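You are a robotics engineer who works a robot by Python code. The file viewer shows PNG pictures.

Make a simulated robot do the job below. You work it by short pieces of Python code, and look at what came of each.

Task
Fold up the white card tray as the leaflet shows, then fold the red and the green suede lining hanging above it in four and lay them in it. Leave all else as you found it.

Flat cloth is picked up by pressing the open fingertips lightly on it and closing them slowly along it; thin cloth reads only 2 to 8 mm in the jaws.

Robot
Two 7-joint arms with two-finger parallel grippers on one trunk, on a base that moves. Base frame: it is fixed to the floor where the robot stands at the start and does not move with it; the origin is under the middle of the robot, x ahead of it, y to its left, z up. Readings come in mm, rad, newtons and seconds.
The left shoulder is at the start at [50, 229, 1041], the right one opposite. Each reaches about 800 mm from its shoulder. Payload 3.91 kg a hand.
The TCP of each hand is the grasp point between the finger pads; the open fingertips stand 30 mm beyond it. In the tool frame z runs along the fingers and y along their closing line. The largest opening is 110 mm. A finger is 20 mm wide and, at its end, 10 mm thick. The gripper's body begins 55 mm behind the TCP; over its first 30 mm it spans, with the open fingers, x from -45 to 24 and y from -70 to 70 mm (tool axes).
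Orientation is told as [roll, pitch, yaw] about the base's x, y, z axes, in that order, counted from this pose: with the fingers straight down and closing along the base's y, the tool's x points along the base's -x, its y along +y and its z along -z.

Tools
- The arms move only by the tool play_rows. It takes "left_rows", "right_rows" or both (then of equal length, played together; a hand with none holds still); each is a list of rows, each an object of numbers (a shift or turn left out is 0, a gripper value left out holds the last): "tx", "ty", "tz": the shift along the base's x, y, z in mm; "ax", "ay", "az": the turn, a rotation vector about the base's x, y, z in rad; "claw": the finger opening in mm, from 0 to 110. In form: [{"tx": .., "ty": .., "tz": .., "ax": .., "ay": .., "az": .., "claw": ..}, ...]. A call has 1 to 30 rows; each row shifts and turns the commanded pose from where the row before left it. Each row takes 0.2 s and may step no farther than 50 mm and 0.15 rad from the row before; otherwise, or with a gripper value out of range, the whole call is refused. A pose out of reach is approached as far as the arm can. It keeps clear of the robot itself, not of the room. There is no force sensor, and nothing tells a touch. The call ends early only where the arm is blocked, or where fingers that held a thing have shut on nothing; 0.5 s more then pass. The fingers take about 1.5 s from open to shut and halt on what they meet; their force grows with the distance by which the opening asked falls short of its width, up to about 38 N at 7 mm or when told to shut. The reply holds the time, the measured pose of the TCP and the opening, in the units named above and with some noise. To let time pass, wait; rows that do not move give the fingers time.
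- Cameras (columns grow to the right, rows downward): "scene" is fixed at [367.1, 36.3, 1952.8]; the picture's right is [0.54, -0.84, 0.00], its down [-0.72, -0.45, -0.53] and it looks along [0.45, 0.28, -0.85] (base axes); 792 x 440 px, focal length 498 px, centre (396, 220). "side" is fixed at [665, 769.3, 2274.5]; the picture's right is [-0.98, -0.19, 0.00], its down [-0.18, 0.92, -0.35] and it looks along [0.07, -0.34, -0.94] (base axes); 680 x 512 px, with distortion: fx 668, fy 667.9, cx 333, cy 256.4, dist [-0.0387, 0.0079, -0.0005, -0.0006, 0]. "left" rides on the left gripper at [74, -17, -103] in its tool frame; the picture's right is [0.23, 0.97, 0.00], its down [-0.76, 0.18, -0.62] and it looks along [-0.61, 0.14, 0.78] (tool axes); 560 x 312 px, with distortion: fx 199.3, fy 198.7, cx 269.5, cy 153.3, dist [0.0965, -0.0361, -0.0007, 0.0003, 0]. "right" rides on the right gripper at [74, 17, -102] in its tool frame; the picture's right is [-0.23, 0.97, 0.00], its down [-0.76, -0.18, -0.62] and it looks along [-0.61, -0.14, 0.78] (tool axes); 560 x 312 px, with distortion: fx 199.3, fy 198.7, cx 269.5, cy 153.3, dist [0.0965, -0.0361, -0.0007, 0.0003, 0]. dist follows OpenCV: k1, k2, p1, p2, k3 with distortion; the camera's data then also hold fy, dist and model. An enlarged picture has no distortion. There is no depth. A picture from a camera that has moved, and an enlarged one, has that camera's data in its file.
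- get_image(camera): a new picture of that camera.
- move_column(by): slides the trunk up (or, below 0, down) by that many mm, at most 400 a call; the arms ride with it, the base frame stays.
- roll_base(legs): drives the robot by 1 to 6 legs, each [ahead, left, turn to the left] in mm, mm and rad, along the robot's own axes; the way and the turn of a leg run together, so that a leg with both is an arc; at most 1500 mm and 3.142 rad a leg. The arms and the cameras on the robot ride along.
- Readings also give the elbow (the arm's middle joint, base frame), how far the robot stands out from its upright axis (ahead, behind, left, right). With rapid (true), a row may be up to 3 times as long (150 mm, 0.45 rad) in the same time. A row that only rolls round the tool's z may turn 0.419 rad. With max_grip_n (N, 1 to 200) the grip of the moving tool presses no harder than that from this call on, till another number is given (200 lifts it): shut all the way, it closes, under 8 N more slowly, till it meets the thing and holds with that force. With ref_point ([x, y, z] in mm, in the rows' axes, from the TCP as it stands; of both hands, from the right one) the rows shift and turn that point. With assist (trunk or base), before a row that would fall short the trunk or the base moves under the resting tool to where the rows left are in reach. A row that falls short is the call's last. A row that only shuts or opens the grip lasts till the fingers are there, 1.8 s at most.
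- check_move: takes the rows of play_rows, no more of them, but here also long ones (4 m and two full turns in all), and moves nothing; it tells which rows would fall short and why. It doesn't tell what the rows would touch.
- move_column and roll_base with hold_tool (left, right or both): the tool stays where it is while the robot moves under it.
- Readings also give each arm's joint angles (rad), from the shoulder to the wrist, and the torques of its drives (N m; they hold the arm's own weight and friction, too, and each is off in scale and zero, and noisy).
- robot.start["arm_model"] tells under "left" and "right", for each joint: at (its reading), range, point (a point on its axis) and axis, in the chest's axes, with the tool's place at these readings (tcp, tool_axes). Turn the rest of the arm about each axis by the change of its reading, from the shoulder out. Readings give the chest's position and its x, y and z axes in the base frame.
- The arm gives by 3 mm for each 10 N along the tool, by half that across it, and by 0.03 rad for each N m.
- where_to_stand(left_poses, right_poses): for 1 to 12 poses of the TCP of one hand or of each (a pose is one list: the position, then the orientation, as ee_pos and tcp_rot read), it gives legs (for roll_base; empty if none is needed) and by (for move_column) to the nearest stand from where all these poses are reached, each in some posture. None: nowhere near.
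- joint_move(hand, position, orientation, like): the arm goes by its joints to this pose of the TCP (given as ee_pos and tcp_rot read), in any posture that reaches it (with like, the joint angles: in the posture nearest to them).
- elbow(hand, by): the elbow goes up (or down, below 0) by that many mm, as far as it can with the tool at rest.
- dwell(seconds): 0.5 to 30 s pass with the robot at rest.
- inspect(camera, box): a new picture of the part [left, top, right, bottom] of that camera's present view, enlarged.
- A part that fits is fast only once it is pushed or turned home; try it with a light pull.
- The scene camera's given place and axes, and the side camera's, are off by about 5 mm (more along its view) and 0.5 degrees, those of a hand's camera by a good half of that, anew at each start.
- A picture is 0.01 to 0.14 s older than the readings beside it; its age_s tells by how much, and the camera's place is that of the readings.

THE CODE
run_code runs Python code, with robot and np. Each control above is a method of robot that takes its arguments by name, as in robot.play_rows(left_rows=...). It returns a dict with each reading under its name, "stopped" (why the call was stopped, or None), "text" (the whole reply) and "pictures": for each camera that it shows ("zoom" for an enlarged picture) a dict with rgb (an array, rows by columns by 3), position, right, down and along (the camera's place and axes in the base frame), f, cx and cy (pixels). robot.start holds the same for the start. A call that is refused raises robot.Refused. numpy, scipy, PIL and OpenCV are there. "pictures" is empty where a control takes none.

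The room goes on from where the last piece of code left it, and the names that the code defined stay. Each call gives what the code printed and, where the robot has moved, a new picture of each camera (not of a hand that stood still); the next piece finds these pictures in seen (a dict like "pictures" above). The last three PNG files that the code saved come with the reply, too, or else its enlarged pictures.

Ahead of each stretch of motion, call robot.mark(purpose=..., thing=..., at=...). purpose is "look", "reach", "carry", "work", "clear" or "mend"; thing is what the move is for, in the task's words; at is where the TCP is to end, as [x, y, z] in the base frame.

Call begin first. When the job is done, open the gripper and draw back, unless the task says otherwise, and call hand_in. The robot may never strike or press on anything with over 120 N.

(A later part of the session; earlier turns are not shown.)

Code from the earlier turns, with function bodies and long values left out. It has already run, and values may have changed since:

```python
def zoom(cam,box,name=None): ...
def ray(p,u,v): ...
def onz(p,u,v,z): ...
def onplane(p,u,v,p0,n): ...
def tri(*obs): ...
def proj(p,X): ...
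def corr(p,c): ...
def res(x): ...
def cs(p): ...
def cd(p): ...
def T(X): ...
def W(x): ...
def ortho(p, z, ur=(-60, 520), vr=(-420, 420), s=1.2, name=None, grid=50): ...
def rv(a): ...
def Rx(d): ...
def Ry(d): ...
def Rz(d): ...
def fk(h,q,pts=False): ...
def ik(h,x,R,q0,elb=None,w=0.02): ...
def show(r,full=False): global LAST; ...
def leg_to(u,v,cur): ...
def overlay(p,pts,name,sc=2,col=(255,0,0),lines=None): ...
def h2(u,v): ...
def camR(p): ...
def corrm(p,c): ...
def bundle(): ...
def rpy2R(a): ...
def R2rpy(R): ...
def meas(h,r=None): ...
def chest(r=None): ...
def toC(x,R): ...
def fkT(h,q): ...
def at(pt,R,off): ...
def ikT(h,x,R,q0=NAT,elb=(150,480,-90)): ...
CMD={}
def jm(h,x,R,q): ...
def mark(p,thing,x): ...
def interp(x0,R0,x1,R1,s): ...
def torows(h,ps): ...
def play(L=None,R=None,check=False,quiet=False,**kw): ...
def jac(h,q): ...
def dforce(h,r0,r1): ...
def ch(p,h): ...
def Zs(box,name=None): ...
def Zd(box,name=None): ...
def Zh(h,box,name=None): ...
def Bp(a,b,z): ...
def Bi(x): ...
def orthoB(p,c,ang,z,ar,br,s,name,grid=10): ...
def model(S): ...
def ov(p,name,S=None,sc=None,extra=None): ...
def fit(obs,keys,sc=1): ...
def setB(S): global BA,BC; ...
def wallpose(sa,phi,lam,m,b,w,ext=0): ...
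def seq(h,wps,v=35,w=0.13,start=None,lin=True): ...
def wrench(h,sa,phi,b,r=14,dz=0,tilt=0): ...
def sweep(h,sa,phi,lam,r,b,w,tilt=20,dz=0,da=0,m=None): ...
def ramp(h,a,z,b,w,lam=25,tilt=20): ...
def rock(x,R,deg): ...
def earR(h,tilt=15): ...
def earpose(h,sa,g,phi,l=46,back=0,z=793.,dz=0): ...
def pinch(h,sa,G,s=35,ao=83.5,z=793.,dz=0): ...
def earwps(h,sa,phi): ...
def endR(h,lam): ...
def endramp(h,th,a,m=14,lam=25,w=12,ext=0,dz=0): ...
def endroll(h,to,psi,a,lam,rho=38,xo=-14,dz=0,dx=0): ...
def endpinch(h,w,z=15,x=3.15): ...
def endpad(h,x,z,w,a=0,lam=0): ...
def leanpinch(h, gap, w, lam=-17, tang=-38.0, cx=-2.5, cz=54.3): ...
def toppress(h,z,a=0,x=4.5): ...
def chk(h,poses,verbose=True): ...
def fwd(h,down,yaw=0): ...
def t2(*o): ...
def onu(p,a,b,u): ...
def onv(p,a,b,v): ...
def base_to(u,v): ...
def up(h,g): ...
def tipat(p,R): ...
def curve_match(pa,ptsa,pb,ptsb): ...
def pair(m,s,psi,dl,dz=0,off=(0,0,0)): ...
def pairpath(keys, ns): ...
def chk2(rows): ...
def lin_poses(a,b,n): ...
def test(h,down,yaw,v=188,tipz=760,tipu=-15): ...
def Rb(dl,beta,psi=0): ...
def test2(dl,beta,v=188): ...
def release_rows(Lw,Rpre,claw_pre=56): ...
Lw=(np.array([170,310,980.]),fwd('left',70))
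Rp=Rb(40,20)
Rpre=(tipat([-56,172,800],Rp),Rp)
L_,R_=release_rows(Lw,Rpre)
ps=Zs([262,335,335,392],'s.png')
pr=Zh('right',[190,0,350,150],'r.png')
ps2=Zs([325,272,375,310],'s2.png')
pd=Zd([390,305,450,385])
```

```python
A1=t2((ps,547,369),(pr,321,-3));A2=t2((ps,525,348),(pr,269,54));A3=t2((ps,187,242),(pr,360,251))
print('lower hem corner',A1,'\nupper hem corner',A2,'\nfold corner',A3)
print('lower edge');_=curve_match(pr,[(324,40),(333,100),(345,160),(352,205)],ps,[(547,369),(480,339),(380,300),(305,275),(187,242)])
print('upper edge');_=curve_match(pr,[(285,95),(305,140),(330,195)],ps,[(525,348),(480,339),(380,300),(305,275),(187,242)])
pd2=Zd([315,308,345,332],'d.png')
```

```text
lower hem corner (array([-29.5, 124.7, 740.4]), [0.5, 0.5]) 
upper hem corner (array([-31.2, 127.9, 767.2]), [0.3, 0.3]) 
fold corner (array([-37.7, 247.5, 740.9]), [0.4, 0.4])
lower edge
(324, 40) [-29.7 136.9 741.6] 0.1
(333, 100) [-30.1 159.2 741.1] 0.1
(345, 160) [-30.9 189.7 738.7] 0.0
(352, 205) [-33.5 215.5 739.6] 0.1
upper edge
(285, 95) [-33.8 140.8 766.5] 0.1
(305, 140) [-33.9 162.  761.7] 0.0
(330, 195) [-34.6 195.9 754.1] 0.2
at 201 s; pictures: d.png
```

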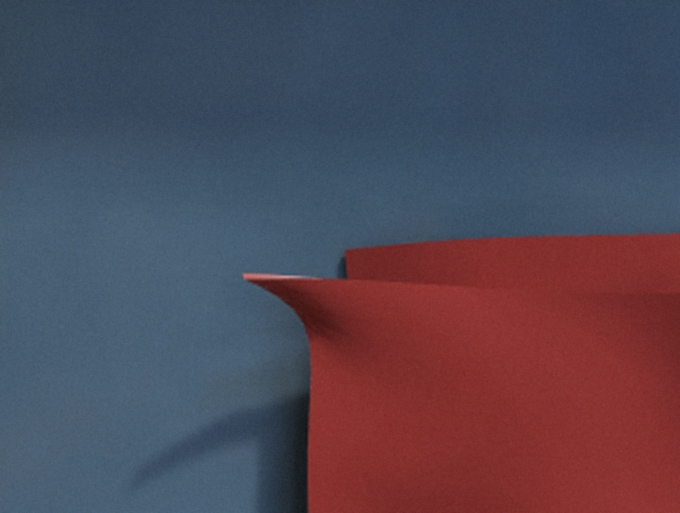

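```python
print(t2((ps2,441,185),(pd2,243,277)),t2((ps2,450,282),(pd2,346,250)))
print('lower side edge',[t2((ps,*a),(pr,*b)) for a,b in (((563,290),(262,12)),)])
_=curve_match(pr,[(262,12),(225,32),(190,43),(150,35)],ps,[(547,369),(563,310),(563,280),(572,245),(600,180),(640,100),(697,0)])
_=curve_match(pr,[(235,61),(190,57),(140,59),(110,42)],ps,[(525,348),(532,310),(560,240),(590,150),(610,110),(630,80),(665,0)])
```

```text
(array([206.2, 136.7, 794.4]), [0.1, 0.1]) (array([191.2, 128.6, 780.6]), [0.1, 0.1])
lower side edge [(array([ -7.4, 129.3, 748. ]), [0.6, 0.6])]
(262, 12) [  4.9 135.2 738.7] 0.0
(225, 32) [-17.6 121.5 771.7] 0.0
(190, 43) [  1.2 127.3 774.7] 0.0
(150, 35) [ 23.  127.6 777.5] 0.1
(235, 61) [-18.1 130.6 771.6] 0.0
(190, 57) [  1.  131.  776.7] 0.1
(140, 59) [ 23.6 132.5 785. ] 0.0
(110, 42) [ 47.9 132.1 783.7] 0.0
at 201 s; pictures: none, as the robot has not moved
```

```python
BETA=20
def scoop_pose(p,dl,w,v):
    R_=Rb(dl,BETA);d=np.radians(dl)
    tip=np.array([p[0]+w/2*np.sin(d),v,p[1]+w/2*np.cos(d)])
    return (tipat(tip,R_),R_,w)
VG=192
A_=seq('right',[scoop_pose((-62,748),38,76,178)+(3,),scoop_pose((-38,729),34,84,185)+(2,),scoop_pose((-10,724),30,84,VG)+(3,)])
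st=A_[-1]
B_=seq('right',[scoop_pose(p,d,w,VG)+(2,) for p,d,w in (((-17,738),31,72),((-25,751),32,58),((-32,764),34,44),((-33,778),35,32),((-28,792),36,22))],start=st)
r=play(R=A_+B_,check=True)
if r['text'].startswith('every'):
    mark('reach','red suede lining',A_[-1][0])
    r=play(R=A_)
    pr=Zh('right',[190,30,390,190],'r.png')
    ps=Zs([262,335,335,392],'s.png')
```

```text
every row is in reach
t=203.4 stopped=None
 left T=[169.6 309.3 980.2] w=43.9 q=[ 1.5   0.9  -1.46  1.78  1.27 -1.42 -0.68] tq=[14.49  0.44  6.37 -0.4  -0.2   0.04 -0.13]
 right T=[-14.2 180.7 775.7] w=84.0 q=[ 1.16 -0.13 -2.28  1.74 -0.06 -1.51  0.73] tq=[ 7.67 -1.74  5.95  1.56 -0.81 -0.57  0.02]
  lag right [-0.7 -1.   1.2] [-2.  2. -1.]
at 203 s; pictures: scene, right, side, r.png, s.png
```

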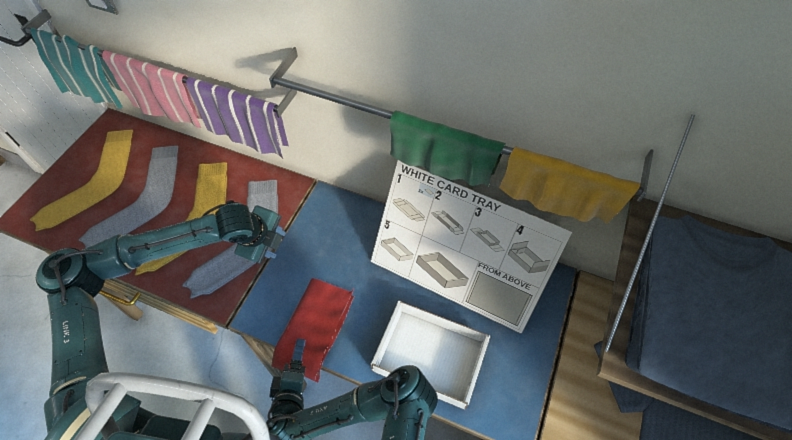

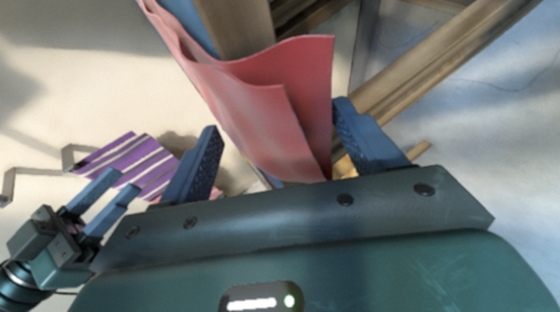

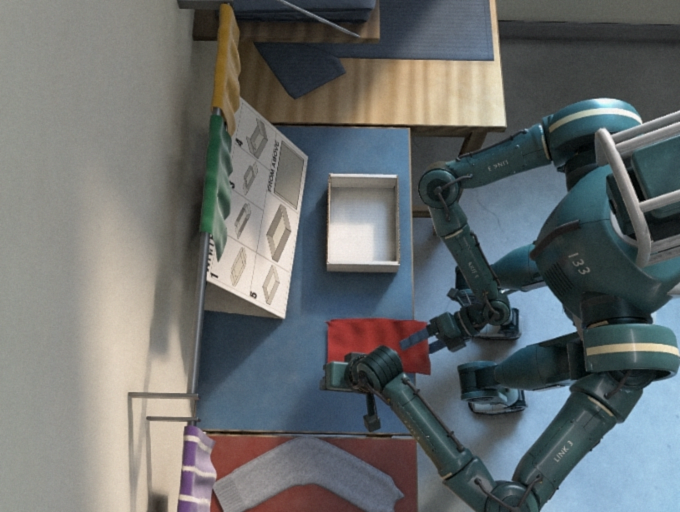

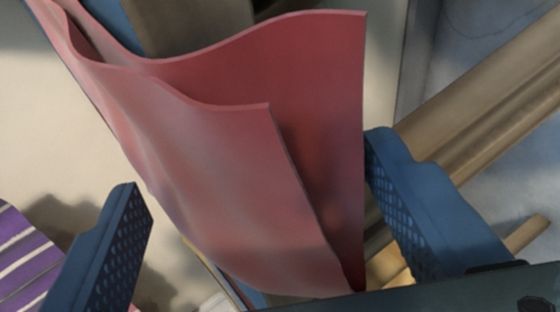

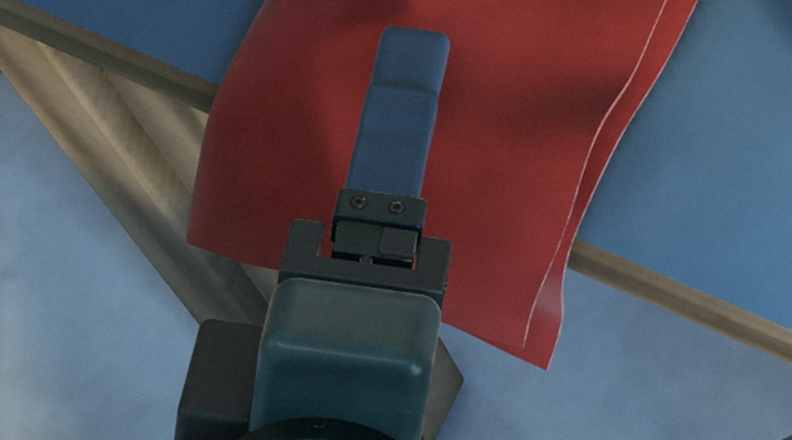

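```python
x_,Rm=meas('right')
for py in (120,160,200,240):
    best=None
    for u_ in np.arange(-45,-15,0.5):
        q_=onu(pr,364,py,u_)
        if best is None or abs(q_[2]-739.5)<abs(best[2]-739.5): best=q_
    print(py,np.round(best,1),'tool',np.round(Rm.T@(best-x_),1), '| u=-31:',np.round(onu(pr,364,py,-31),1))
print(t2((ps,547,369),(pr,366,11)),t2((ps,525,348),(pr,269,103)))
```

```text
120 [-29.5 153.3 739.5] tool [27.4 39.  -4.7] | u=-31: [-31.  151.2 741. ]
160 [-30.5 167.7 739.6] tool [13.6 39.4 -0.7] | u=-31: [-31.  166.9 740.1]
200 [-31.5 186.3 739.5] tool [-4.2 40.   4.9] | u=-31: [-31.  187.3 738.9]
240 [-33.  210.2 739.5] tool [-27.1  40.8  11.8] | u=-31: [-31.  215.3 737.3]
(array([-29.5, 124.9, 740.4]), [0.4, 0.4]) (array([-31.3, 128.3, 766.6]), [0.1, 0.1])
at 203 s; pictures: none, as the robot has not moved
```

```python
mark('work','red suede lining',B_[-1][0])
r=play(R=B_)
pr=Zh('right',[170,30,370,190],'r.png')
ps=Zs([262,320,335,392],'s.png')
```

```text
t=205.8 stopped=None
 left T=[169.7 309.3 980.2] w=43.9 q=[ 1.5   0.9  -1.46  1.78  1.27 -1.41 -0.68] tq=[14.05  0.49  6.22 -0.46 -0.23  0.05 -0.15]
 right T=[-44.7 180.9 818.4] w=22.3 q=[ 1.18 -0.08 -2.14  1.94  0.04 -1.59  0.63] tq=[ 7.91 -0.79  6.49  3.03 -0.82 -0.45  0.03]
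  lag right [-0.3 -0.8  0.9] [-1. -1.  0.]
at 206 s; pictures: scene, right, side, r.png, s.png
```

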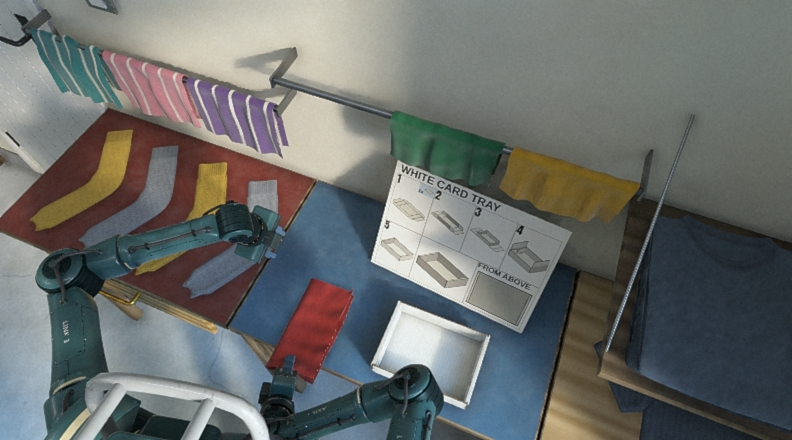

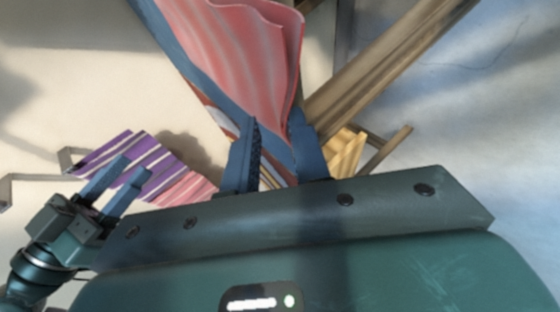

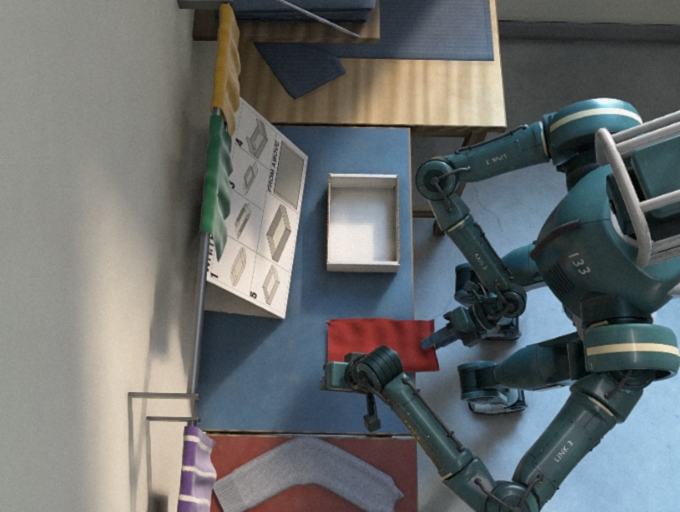

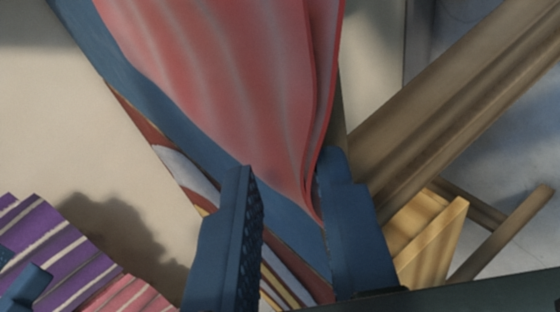

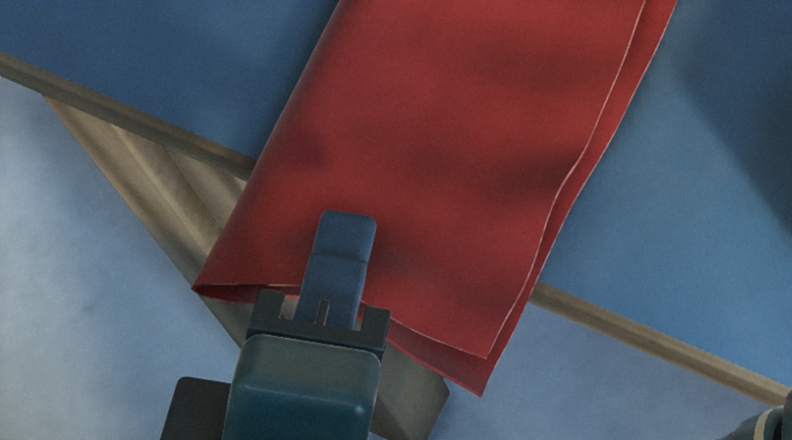

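```python
pr=Zh('right',[250,85,330,165],'r.png')
x_,Rm=meas('right')
def ray_tool(p,px,py,xs=(10,0,-10)):
    a=onu(p,px,py,-100);b=onu(p,px,py,0)
    a=Rm.T@(a-x_);b=Rm.T@(b-x_)
    return [np.round(a+(b-a)*(x-a[0])/(b[0]-a[0]),1) for x in xs]
```

```text
at 206 s; pictures: r.png
```

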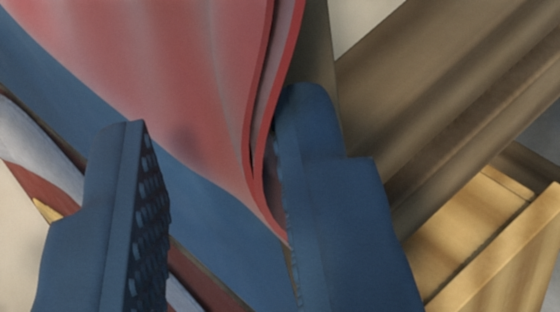

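```python
for nm,pts in (('lower',((268,130),(259,160),(258,180),(265,205))),('upper',((253,100),(247,140),(247,170),(256,200)))):
    for px in pts: print(nm,px,ray_tool(pr,*px))
```

```text
lower (268, 130) [array([10. , 13.9, 10.5]), array([ 0. , 13.4, 28.4]), array([-10. ,  13. ,  46.3])]
lower (259, 160) [array([10. , 11.9,  1.9]), array([ 0. , 11.1, 18.4]), array([-10. ,  10.2,  34.9])]
lower (258, 180) [array([10. , 11.4, -3.7]), array([ 0. , 10.5, 12. ]), array([-10. ,   9.6,  27.6])]
lower (265, 205) [array([ 10. ,  12. , -10.5]), array([ 0. , 11.2,  4.1]), array([-10. ,  10.4,  18.7])]
upper (253, 100) [array([10. , 12.1, 22. ]), array([ 0. , 11.3, 41.7]), array([-10. ,  10.6,  61.4])]
upper (247, 140) [array([10. , 10.3,  8.7]), array([ 0. ,  9.3, 26.3]), array([-10. ,   8.2,  43.9])]
upper (247, 170) [array([10. ,  9.9, -0.3]), array([ 0. ,  8.7, 15.9]), array([-10. ,   7.6,  32.1])]
upper (256, 200) [array([10. , 10.8, -8.8]), array([0. , 9.8, 6. ]), array([-10. ,   8.8,  20.9])]
at 206 s; pictures: none, as the robot has not moved
```

```python
r=play(R=seq('right',[(None,None,0,1)]))
pr=Zh('right',[220,40,340,165],'r.png')
ps=Zs([262,320,335,392],'s.png')
```

```text
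t=206.5 stopped=None
 left T=[169.7 309.3 980.2] w=43.9 q=[ 1.5   0.9  -1.46  1.78  1.27 -1.41 -0.68] tq=[14.02  0.46  6.27 -0.41 -0.22  0.06 -0.14]
 right T=[-44.7 180.9 818.5] w=2.9 q=[ 1.18 -0.08 -2.14  1.94  0.04 -1.59  0.63] tq=[ 7.4  -1.51  6.3   2.62 -0.88 -0.55  0.06]
  lag right [-0.3 -0.8  1. ] [-1. -1.  0.]
at 207 s; pictures: scene, right, side, r.png, s.png
```

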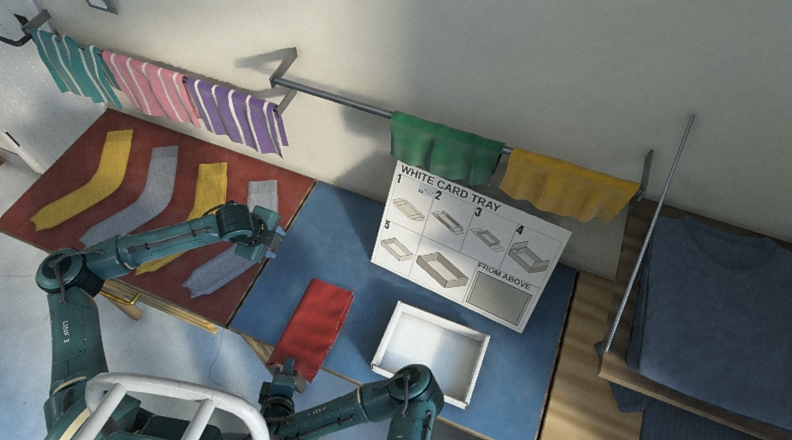

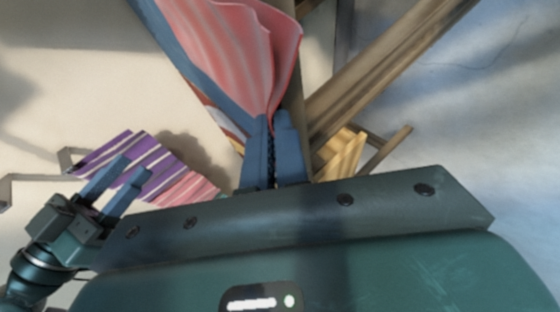

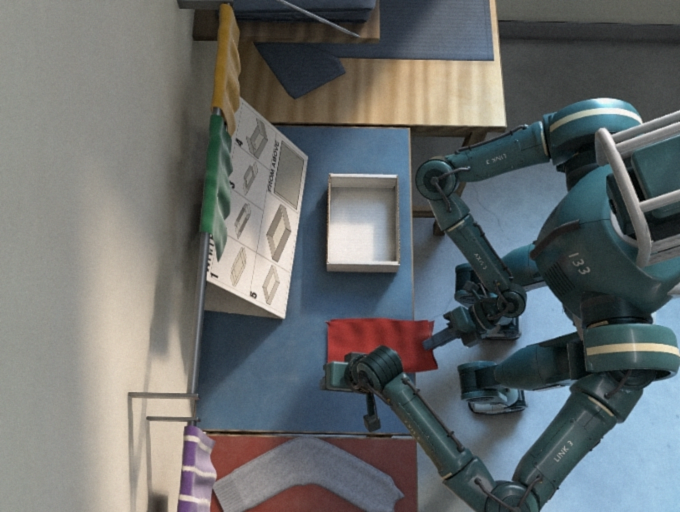

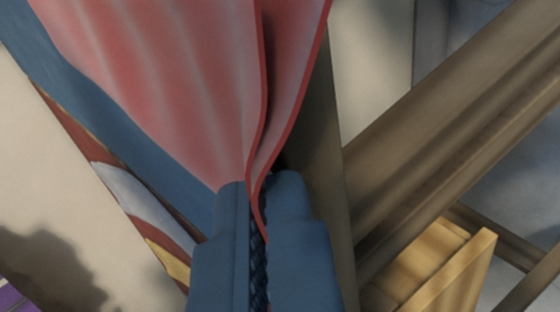

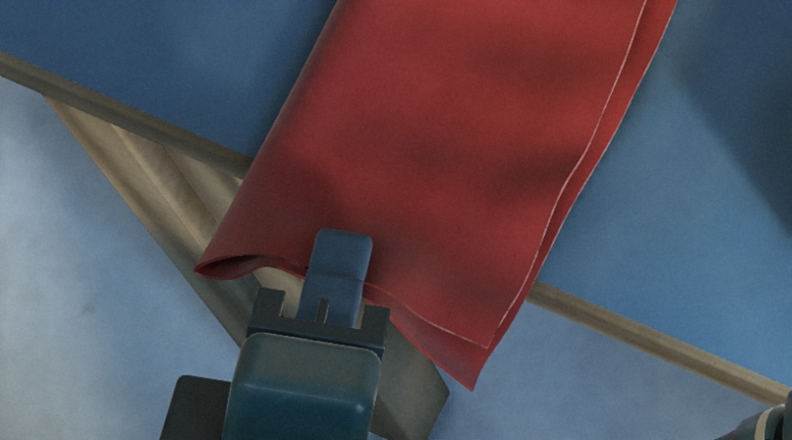

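```python
def rp(tip,dl,beta=BETA,psi=0):
    R_=Rb(dl,beta,psi);return (tipat(tip,R_),R_)
C_=seq('right',[rp((15,192,850),58)+(None,3),rp((70,192,910),78)+(None,3),rp((125,192,970),90)+(None,3),rp((160,185,1025),90)+(None,3),rp((166,150,1058),90)+(None,2),rp((168,80,1075),90)+(None,3),rp((168,-60,1078),90)+(None,5),rp((168,-95,1076),90)+(None,2),rp((168,-101,1072),90)+(None,2)])
D_=seq('right',[rp((175,-101,1000),90)+(None,2),rp((45,-101,890),90)+(None,2),rp((160,-101,797),108)+(None,2)],start=C_[-1])
print(len(C_))
r=play(R=C_+D_,check=True)
r=play(R=C_,check=True)
if r['text'].startswith('every'):
    mark('carry','red suede lining',C_[-1][0])
    r=play(R=C_)
```

```text
26
every row is in reach
every row is in reach
t=212.2 stopped=None
 left T=[169.7 309.3 980.2] w=43.9 q=[ 1.5   0.9  -1.46  1.78  1.27 -1.42 -0.68] tq=[14.17  0.09  6.25 -0.44 -0.23  0.06 -0.13]
 right T=[ 167.7 -111.8 1101.3] w=2.9 q=[ 1.62  0.69 -1.24  1.39  1.81 -1.7  -0.8 ] tq=[11.81  1.21  7.46 -0.06  0.34  0.1   0.06]
  lag right [-0.3 -0.6  1.1] [-3.  2.  4.]
at 212 s; pictures: scene, right, side
```

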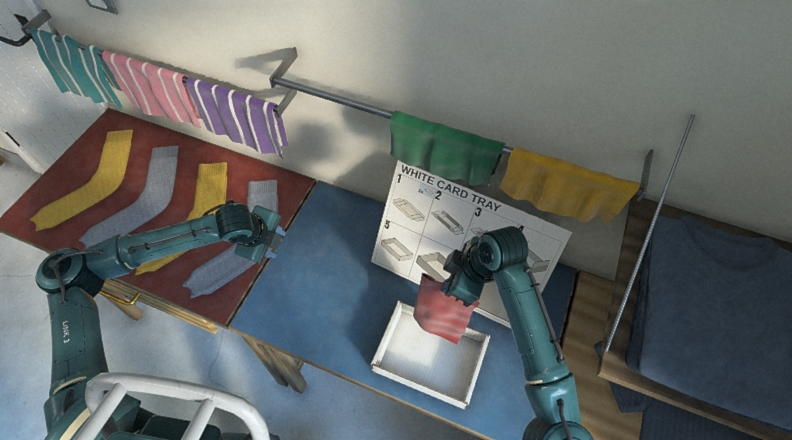

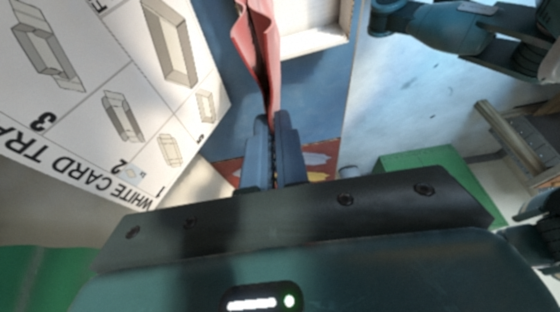

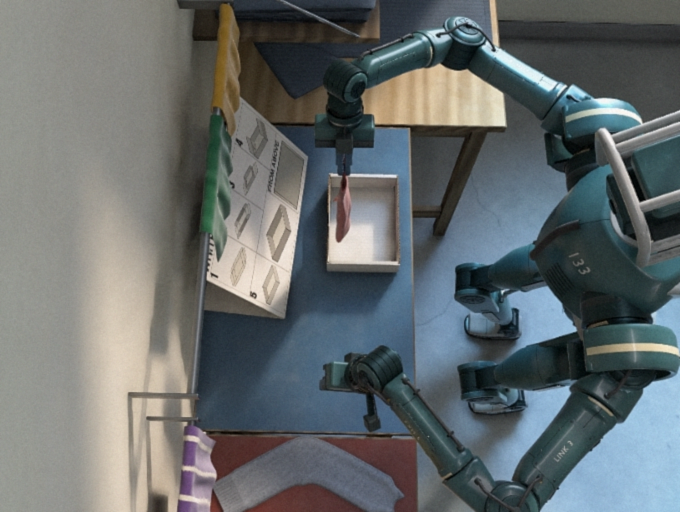

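```python
ps=Zs([385,255,505,365],'s.png')
pd=Zd([305,145,405,275],'d.png')
pr=Zh('right',[200,0,330,140],'r.png')
```

```text
at 215 s; pictures: s.png, d.png, r.png
```

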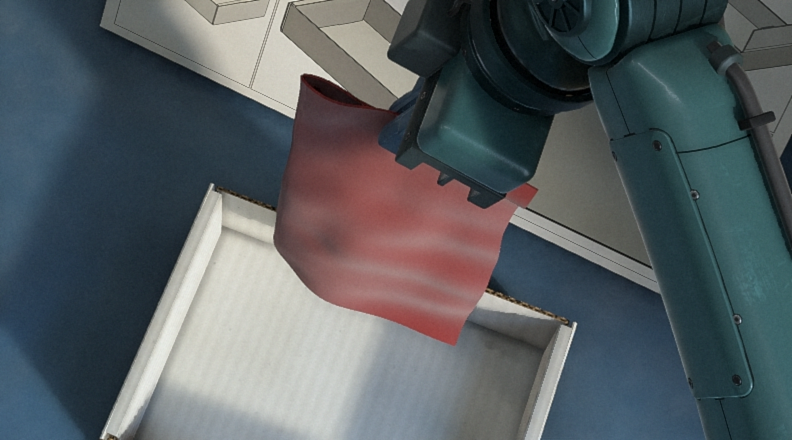

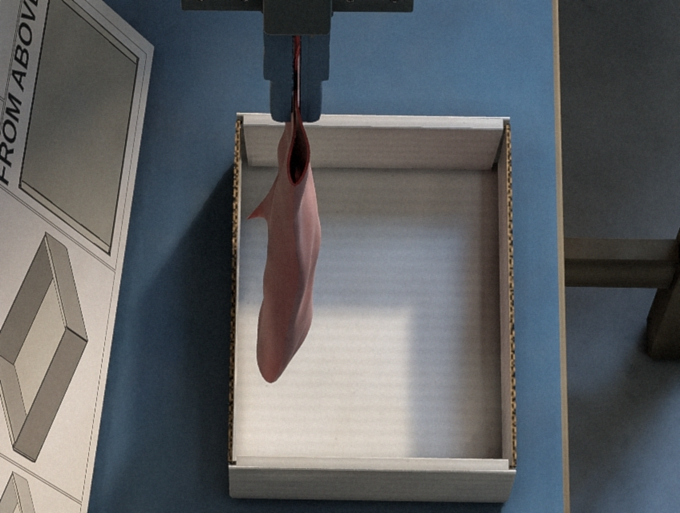

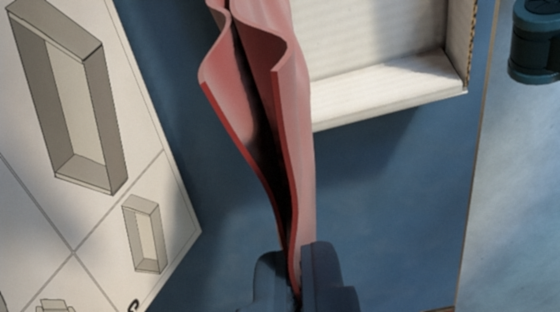

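```python
print('bot fold corner',t2((ps,275,241),(pd,270,381)))
print('top fold corner',t2((ps,302,74),(pd,296,183)))
print('top hem corners',t2((ps,537,189),(pr,199,75)),t2((ps,525,207),(pr,272,72)))
print('bot right',[np.round(onu(ps,455,345,u)) for u in (155,160,165,170,175)])
print('bot mid',[np.round(onu(ps,325,301,u)) for u in (155,160,165,170,175)])
print('curl',[T(onz(pd,248,217,z)).round() for z in (845,855,865)])
for nm,px in (('FL',(214,185)),('FR',(574,322))): print(nm,T(onz(ps,*px,836)).round(1))
for nm,px in (('FL',(234,462)),('FR',(240,120)),('NR',(506,122)),('NL',(513,464))): print(nm,T(onz(pd,*px,836)).round(1))
```

```text
bot fold corner (array([178.5, -38.4, 846.1]), [0.7, 0.7])
top fold corner (array([ 167.6,  -45.9, 1096.3]), [0.8, 0.8])
top hem corners (array([ 170.8, -166. , 1066.7]), [3.6, 3.6]) (array([ 156.3, -163.8, 1070.4]), [2.0, 2.0])
bot right [array([ 155., -156.,  857.]), array([ 160., -156.,  843.]), array([ 165., -156.,  829.]), array([ 170., -156.,  815.]), array([ 175., -156.,  801.])]
bot mid [array([155., -78., 846.]), array([160., -77., 832.]), array([165., -76., 818.]), array([170., -75., 804.]), array([175., -74., 790.])]
curl [array([ 194., -144.,  845.]), array([ 194., -139.,  855.]), array([ 194., -135.,  865.])]
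FL [200.8  10.  836. ]
FR [ 202.  -215.6  836. ]
FL [198.9   8.  836. ]
FR [ 200.5 -212.6  836. ]
NR [  38.8 -214.9  836. ]
NL [ 37.3   5.7 836. ]
at 215 s; pictures: none, as the robot has not moved
```

```python
VT=-104
D_=seq('right',[rp((166,VT,1045),90)+(None,2),rp((177,VT,1012),90)+(None,3),rp((160,VT,1001),90)+(None,2),rp((128,VT,990),90)+(None,2),rp((92,VT,945),90)+(None,3),rp((56,VT,893),93)+(None,4)])
r=play(R=D_,check=True)
if r['text'].startswith('every'):
    mark('work','red suede lining',D_[-1][0])
    r=play(R=D_)
    ps=Zs([360,280,505,420],'s.png')
    pd=Zd([305,145,425,285],'d.png')
    pr=Zh('right',[120,0,380,170],'r.png')
```

```text
every row is in reach
t=218.5 stopped=None
 left T=[169.6 309.3 980.2] w=43.9 q=[ 1.5   0.9  -1.46  1.78  1.27 -1.41 -0.68] tq=[13.87  0.37  6.25 -0.43 -0.24  0.03 -0.13]
 right T=[  56.4 -115.2  922. ] w=2.9 q=[ 1.26  0.99 -1.37  1.93  1.65 -1.33 -0.67] tq=[ 9.25  2.66  7.39  0.38  0.37 -0.06  0.04]
  lag right [-1.1 -1.   0.8] [0. 0. 2.]
at 219 s; pictures: scene, right, side, s.png, d.png, r.png
```

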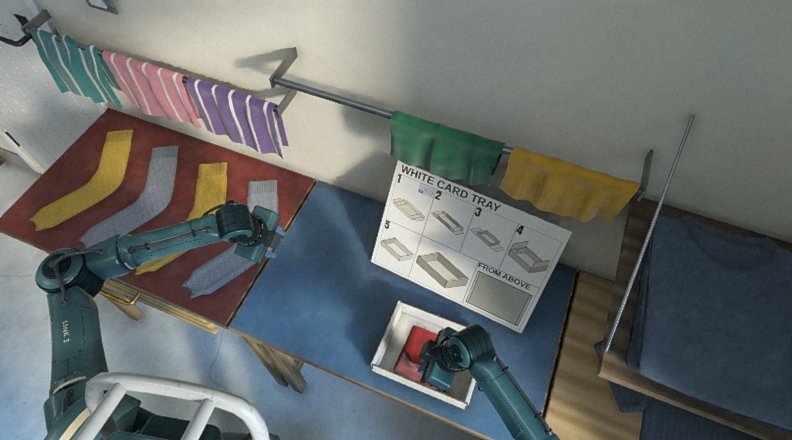

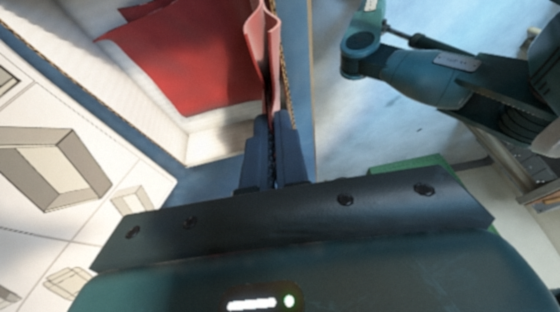

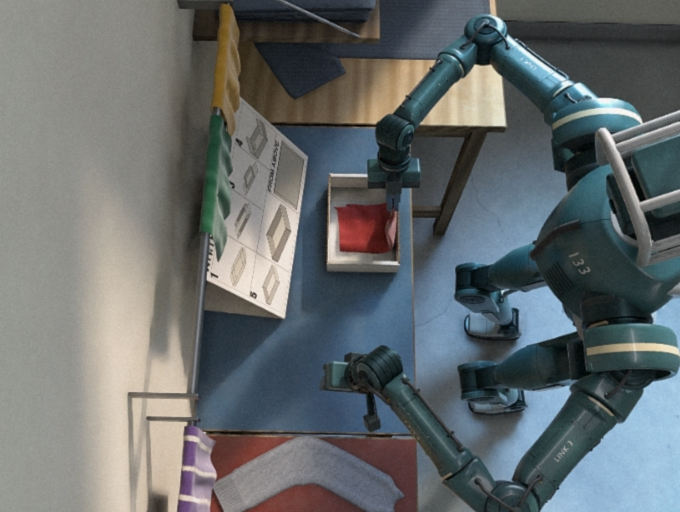

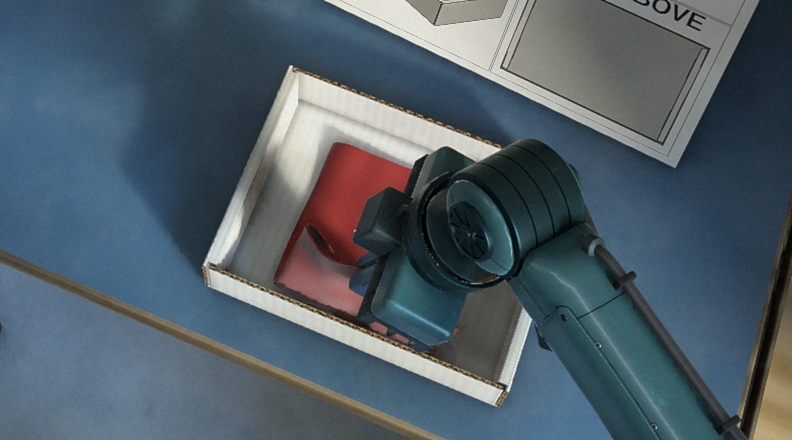

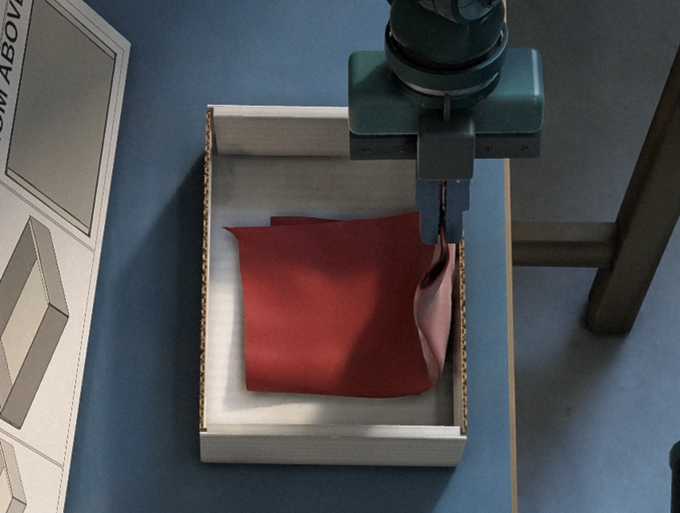

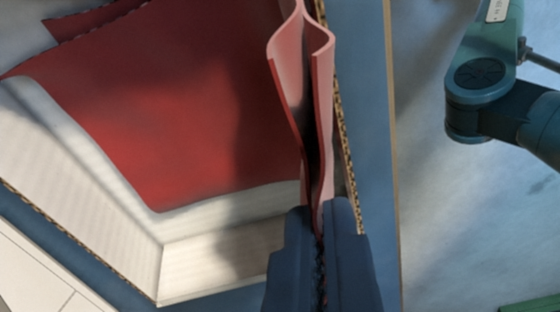

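```python
pr2=Zh('right',[85,0,185,60],'r2.png')
pd2=Zd([332,195,372,225],'d2.png')
ortho(pd,786,ur=(20,220),vr=(-230,20),s=3,name='o.png',grid=20)
```

```text
at 219 s; pictures: r2.png, d2.png, o.png
```

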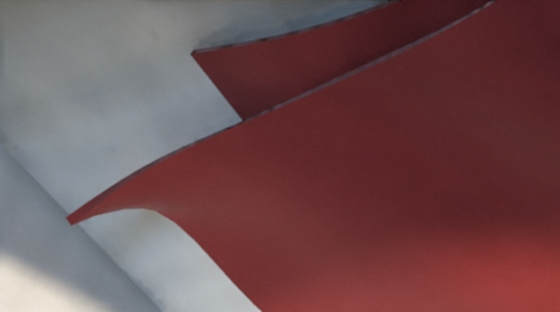

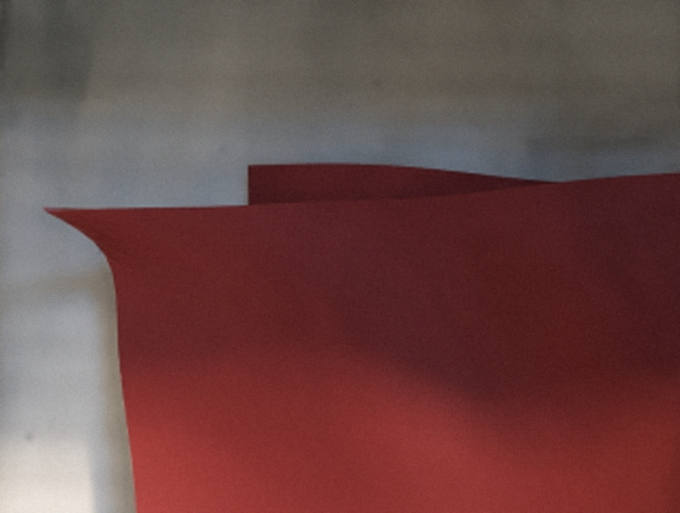

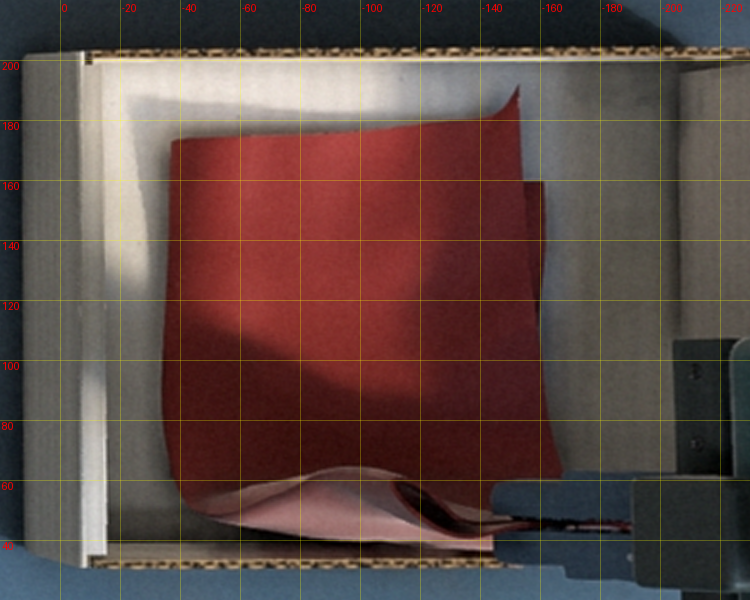

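```python
E_=seq('right',[rp((88,VT+1,874),101)+(None,3),rp((124,VT+2,838),108)+(None,3),rp((153,VT+3,804),112)+(None,4)])
r=play(R=E_,check=True)
if r['text'].startswith('every'):
    mark('work','red suede lining',E_[-1][0])
    r=play(R=E_)
    ps=Zs([360,280,505,420],'s.png')
    pd=Zd([305,145,425,285])
    ortho(pd,790,ur=(20,220),vr=(-230,20),s=3,name='o.png',grid=20)
    pr=Zh('right',[150,0,410,170],'r.png')
```

```text
every row is in reach
t=221.2 stopped=None
 left T=[169.8 309.5 980.1] w=43.9 q=[ 1.5   0.9  -1.46  1.78  1.27 -1.41 -0.68] tq=[13.96  0.53  6.26 -0.51 -0.2   0.1  -0.17]
 right T=[ 163.5 -111.5  830.4] w=2.9 q=[ 1.21  0.48 -1.4   0.93  1.79 -1.58 -1.11] tq=[12.76  3.08  5.48  1.64  0.52 -0.28  0.1 ]
  lag right [-0.1 -0.2  0.3] [0. 1. 7.]
at 221 s; pictures: scene, right, side, s.png, o.png, r.png
```

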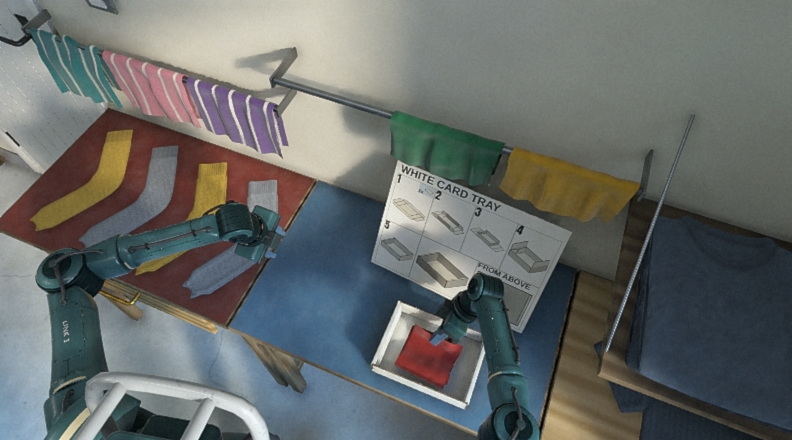

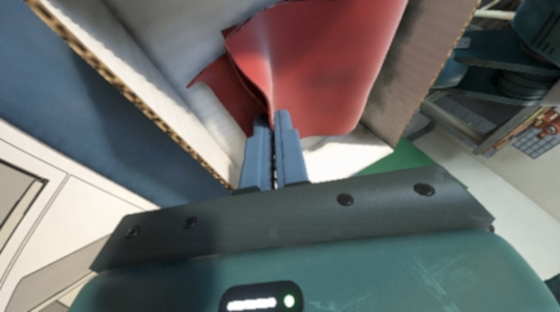

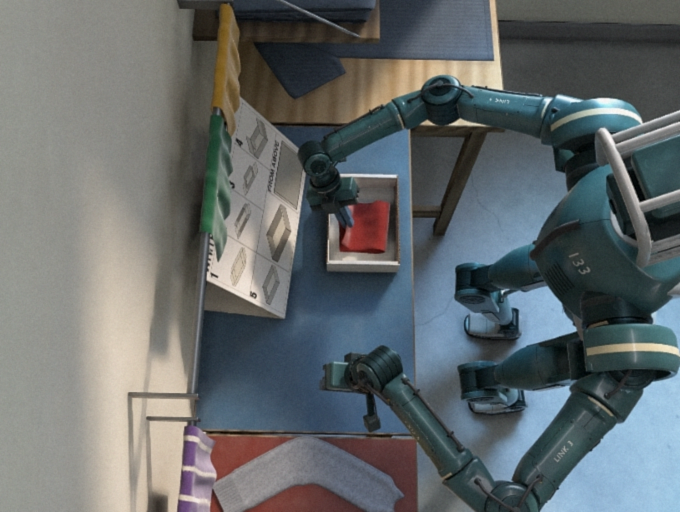

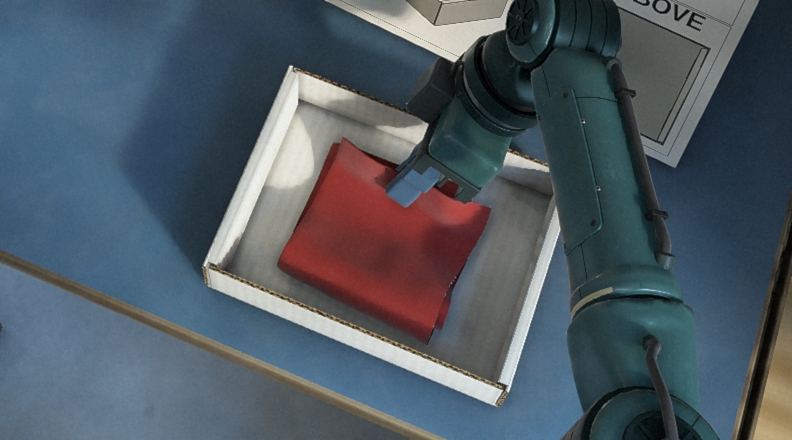

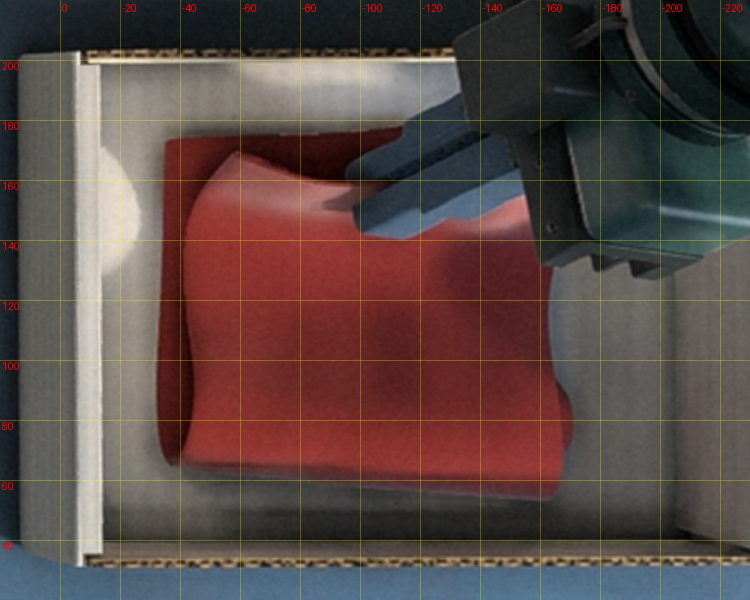

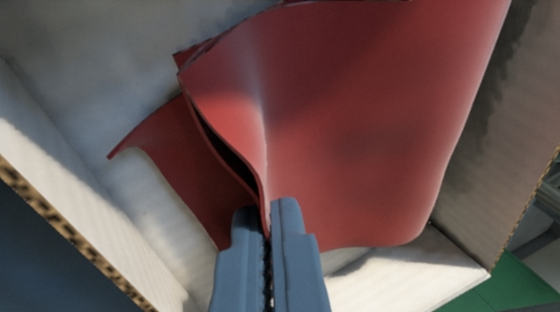

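```python
ps=Zs([375,100,515,195],'s.png')
pd=Zd([190,100,250,260],'d.png')
GG=43
preG={'left':np.array([345,92,1098.]),'right':np.array([345,-86,1098.])}
xr,Rr_=CMD['right']
R_=seq('right',[(None,None,16,1),(None,None,16,2),(xr-Rr_[:,2]*45,None,16,3),(xr-Rr_[:,2]*70+[-5,0,15],Rb(104,16),30,2),(np.array([215,-110,975.]),Rb(50,6),44,7),(tipat(preG['right'],up('right',GG)),up('right',GG),44,12)])
L_=seq('left',[(None,None,44,8),(np.array([225,200,1020.]),fwd('left',25),44,7),(tipat(preG['left'],up('left',GG)),up('left',GG),44,12)])
print(len(L_),len(R_))
r=play(L_,R_,check=True)
def leaf_margin(x,R):
    m=1e9
    for px in (-45,24):
        for py in (-72,72):
            for pz in (-55,-115):
                q=x+R@np.array([px,py,pz]);m=min(m,(296-0.094*(129-q[1])+0.49*(min(q[2],1065)-791)-q[0])*0.9)
    for off in ([0,35,30],[0,-35,30],[95,0,-100]):
        q=x+R@np.array(off);
        if q[2]<1075: m=min(m,(296-0.094*(129-q[1])+0.49*(min(q[2],1065)-791)-q[0])*0.9)
    return round(m)
print([leaf_margin(*p[:2]) for p in R_]);print([leaf_margin(*p[:2]) for p in L_])
```

```text
27 27
every row is in reach
[44, 44, 44, 44, 45, 46, 55, 66, 76, 87, 86, 87, 88, 90, 93, 91, 91, 91, 83, 75, 68, 61, 55, 50, 46, 43, 34]
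[166, 166, 166, 166, 166, 166, 166, 166, 161, 156, 152, 149, 146, 144, 140, 131, 122, 113, 105, 97, 90, 83, 77, 71, 65, 60, 47]
at 221 s; pictures: scene, side, s.png, d.png
```

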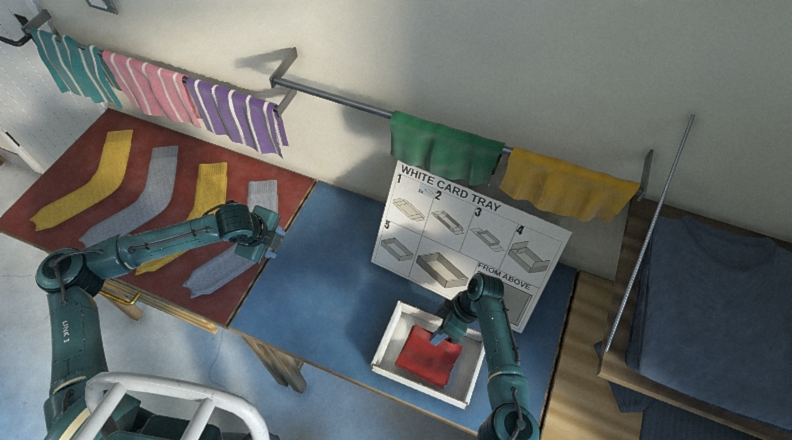

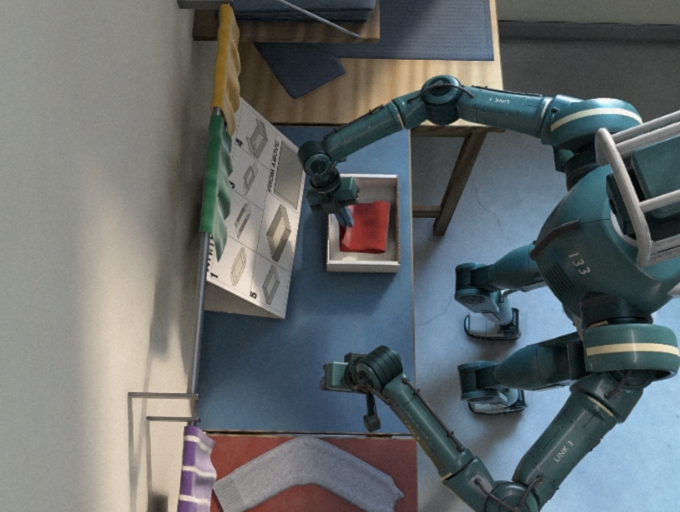

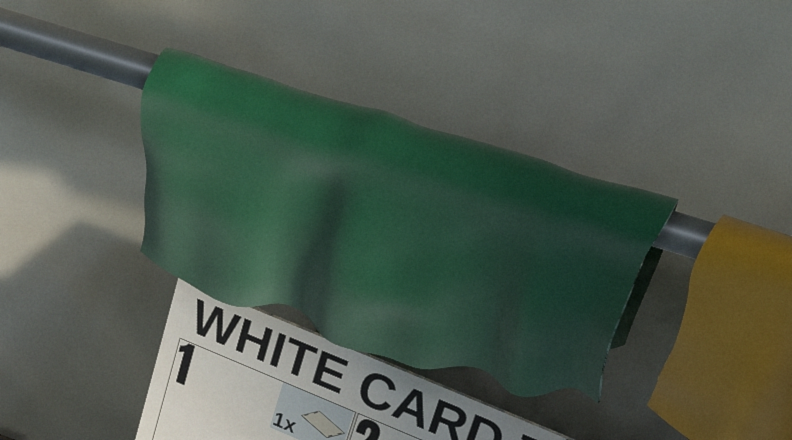

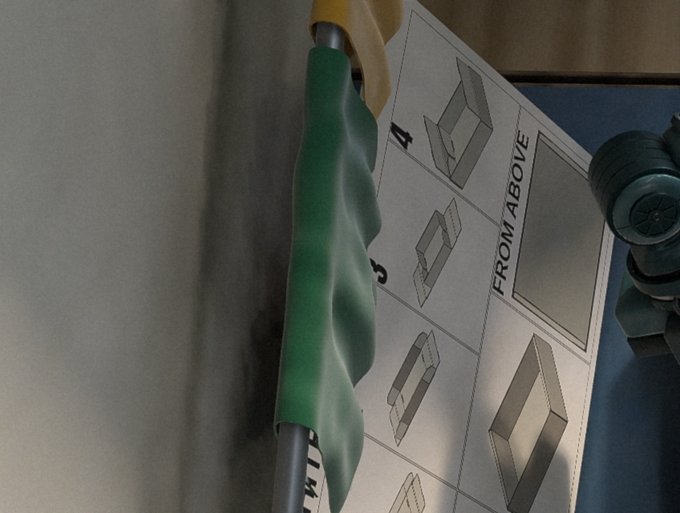

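```python
mark('clear','red suede lining',R_[7][0])
r=play(R=R_[:8])
ps=Zs([360,280,505,420],'s.png')
pd=Zd([305,145,425,285],'d.png')
ortho(pd,790,ur=(20,220),vr=(-230,20),s=3,name='o.png',grid=20)
```

```text
t=223.7 stopped=None
 left T=[169.8 309.3 980.2] w=43.9 q=[ 1.5   0.9  -1.46  1.78  1.27 -1.41 -0.68] tq=[14.11  0.34  6.28 -0.4  -0.22  0.04 -0.14]
 right T=[ 183.1 -135.7  907.3] w=30.5 q=[ 1.36  0.58 -1.41  1.09  1.76 -1.61 -1.04] tq=[12.86  2.93  6.65  1.19  0.39 -0.2   0.05]
  lag right [-0.1 -0.5  1.2] [2. 4. 1.]
at 224 s; pictures: scene, right, side, s.png, d.png, o.png
```

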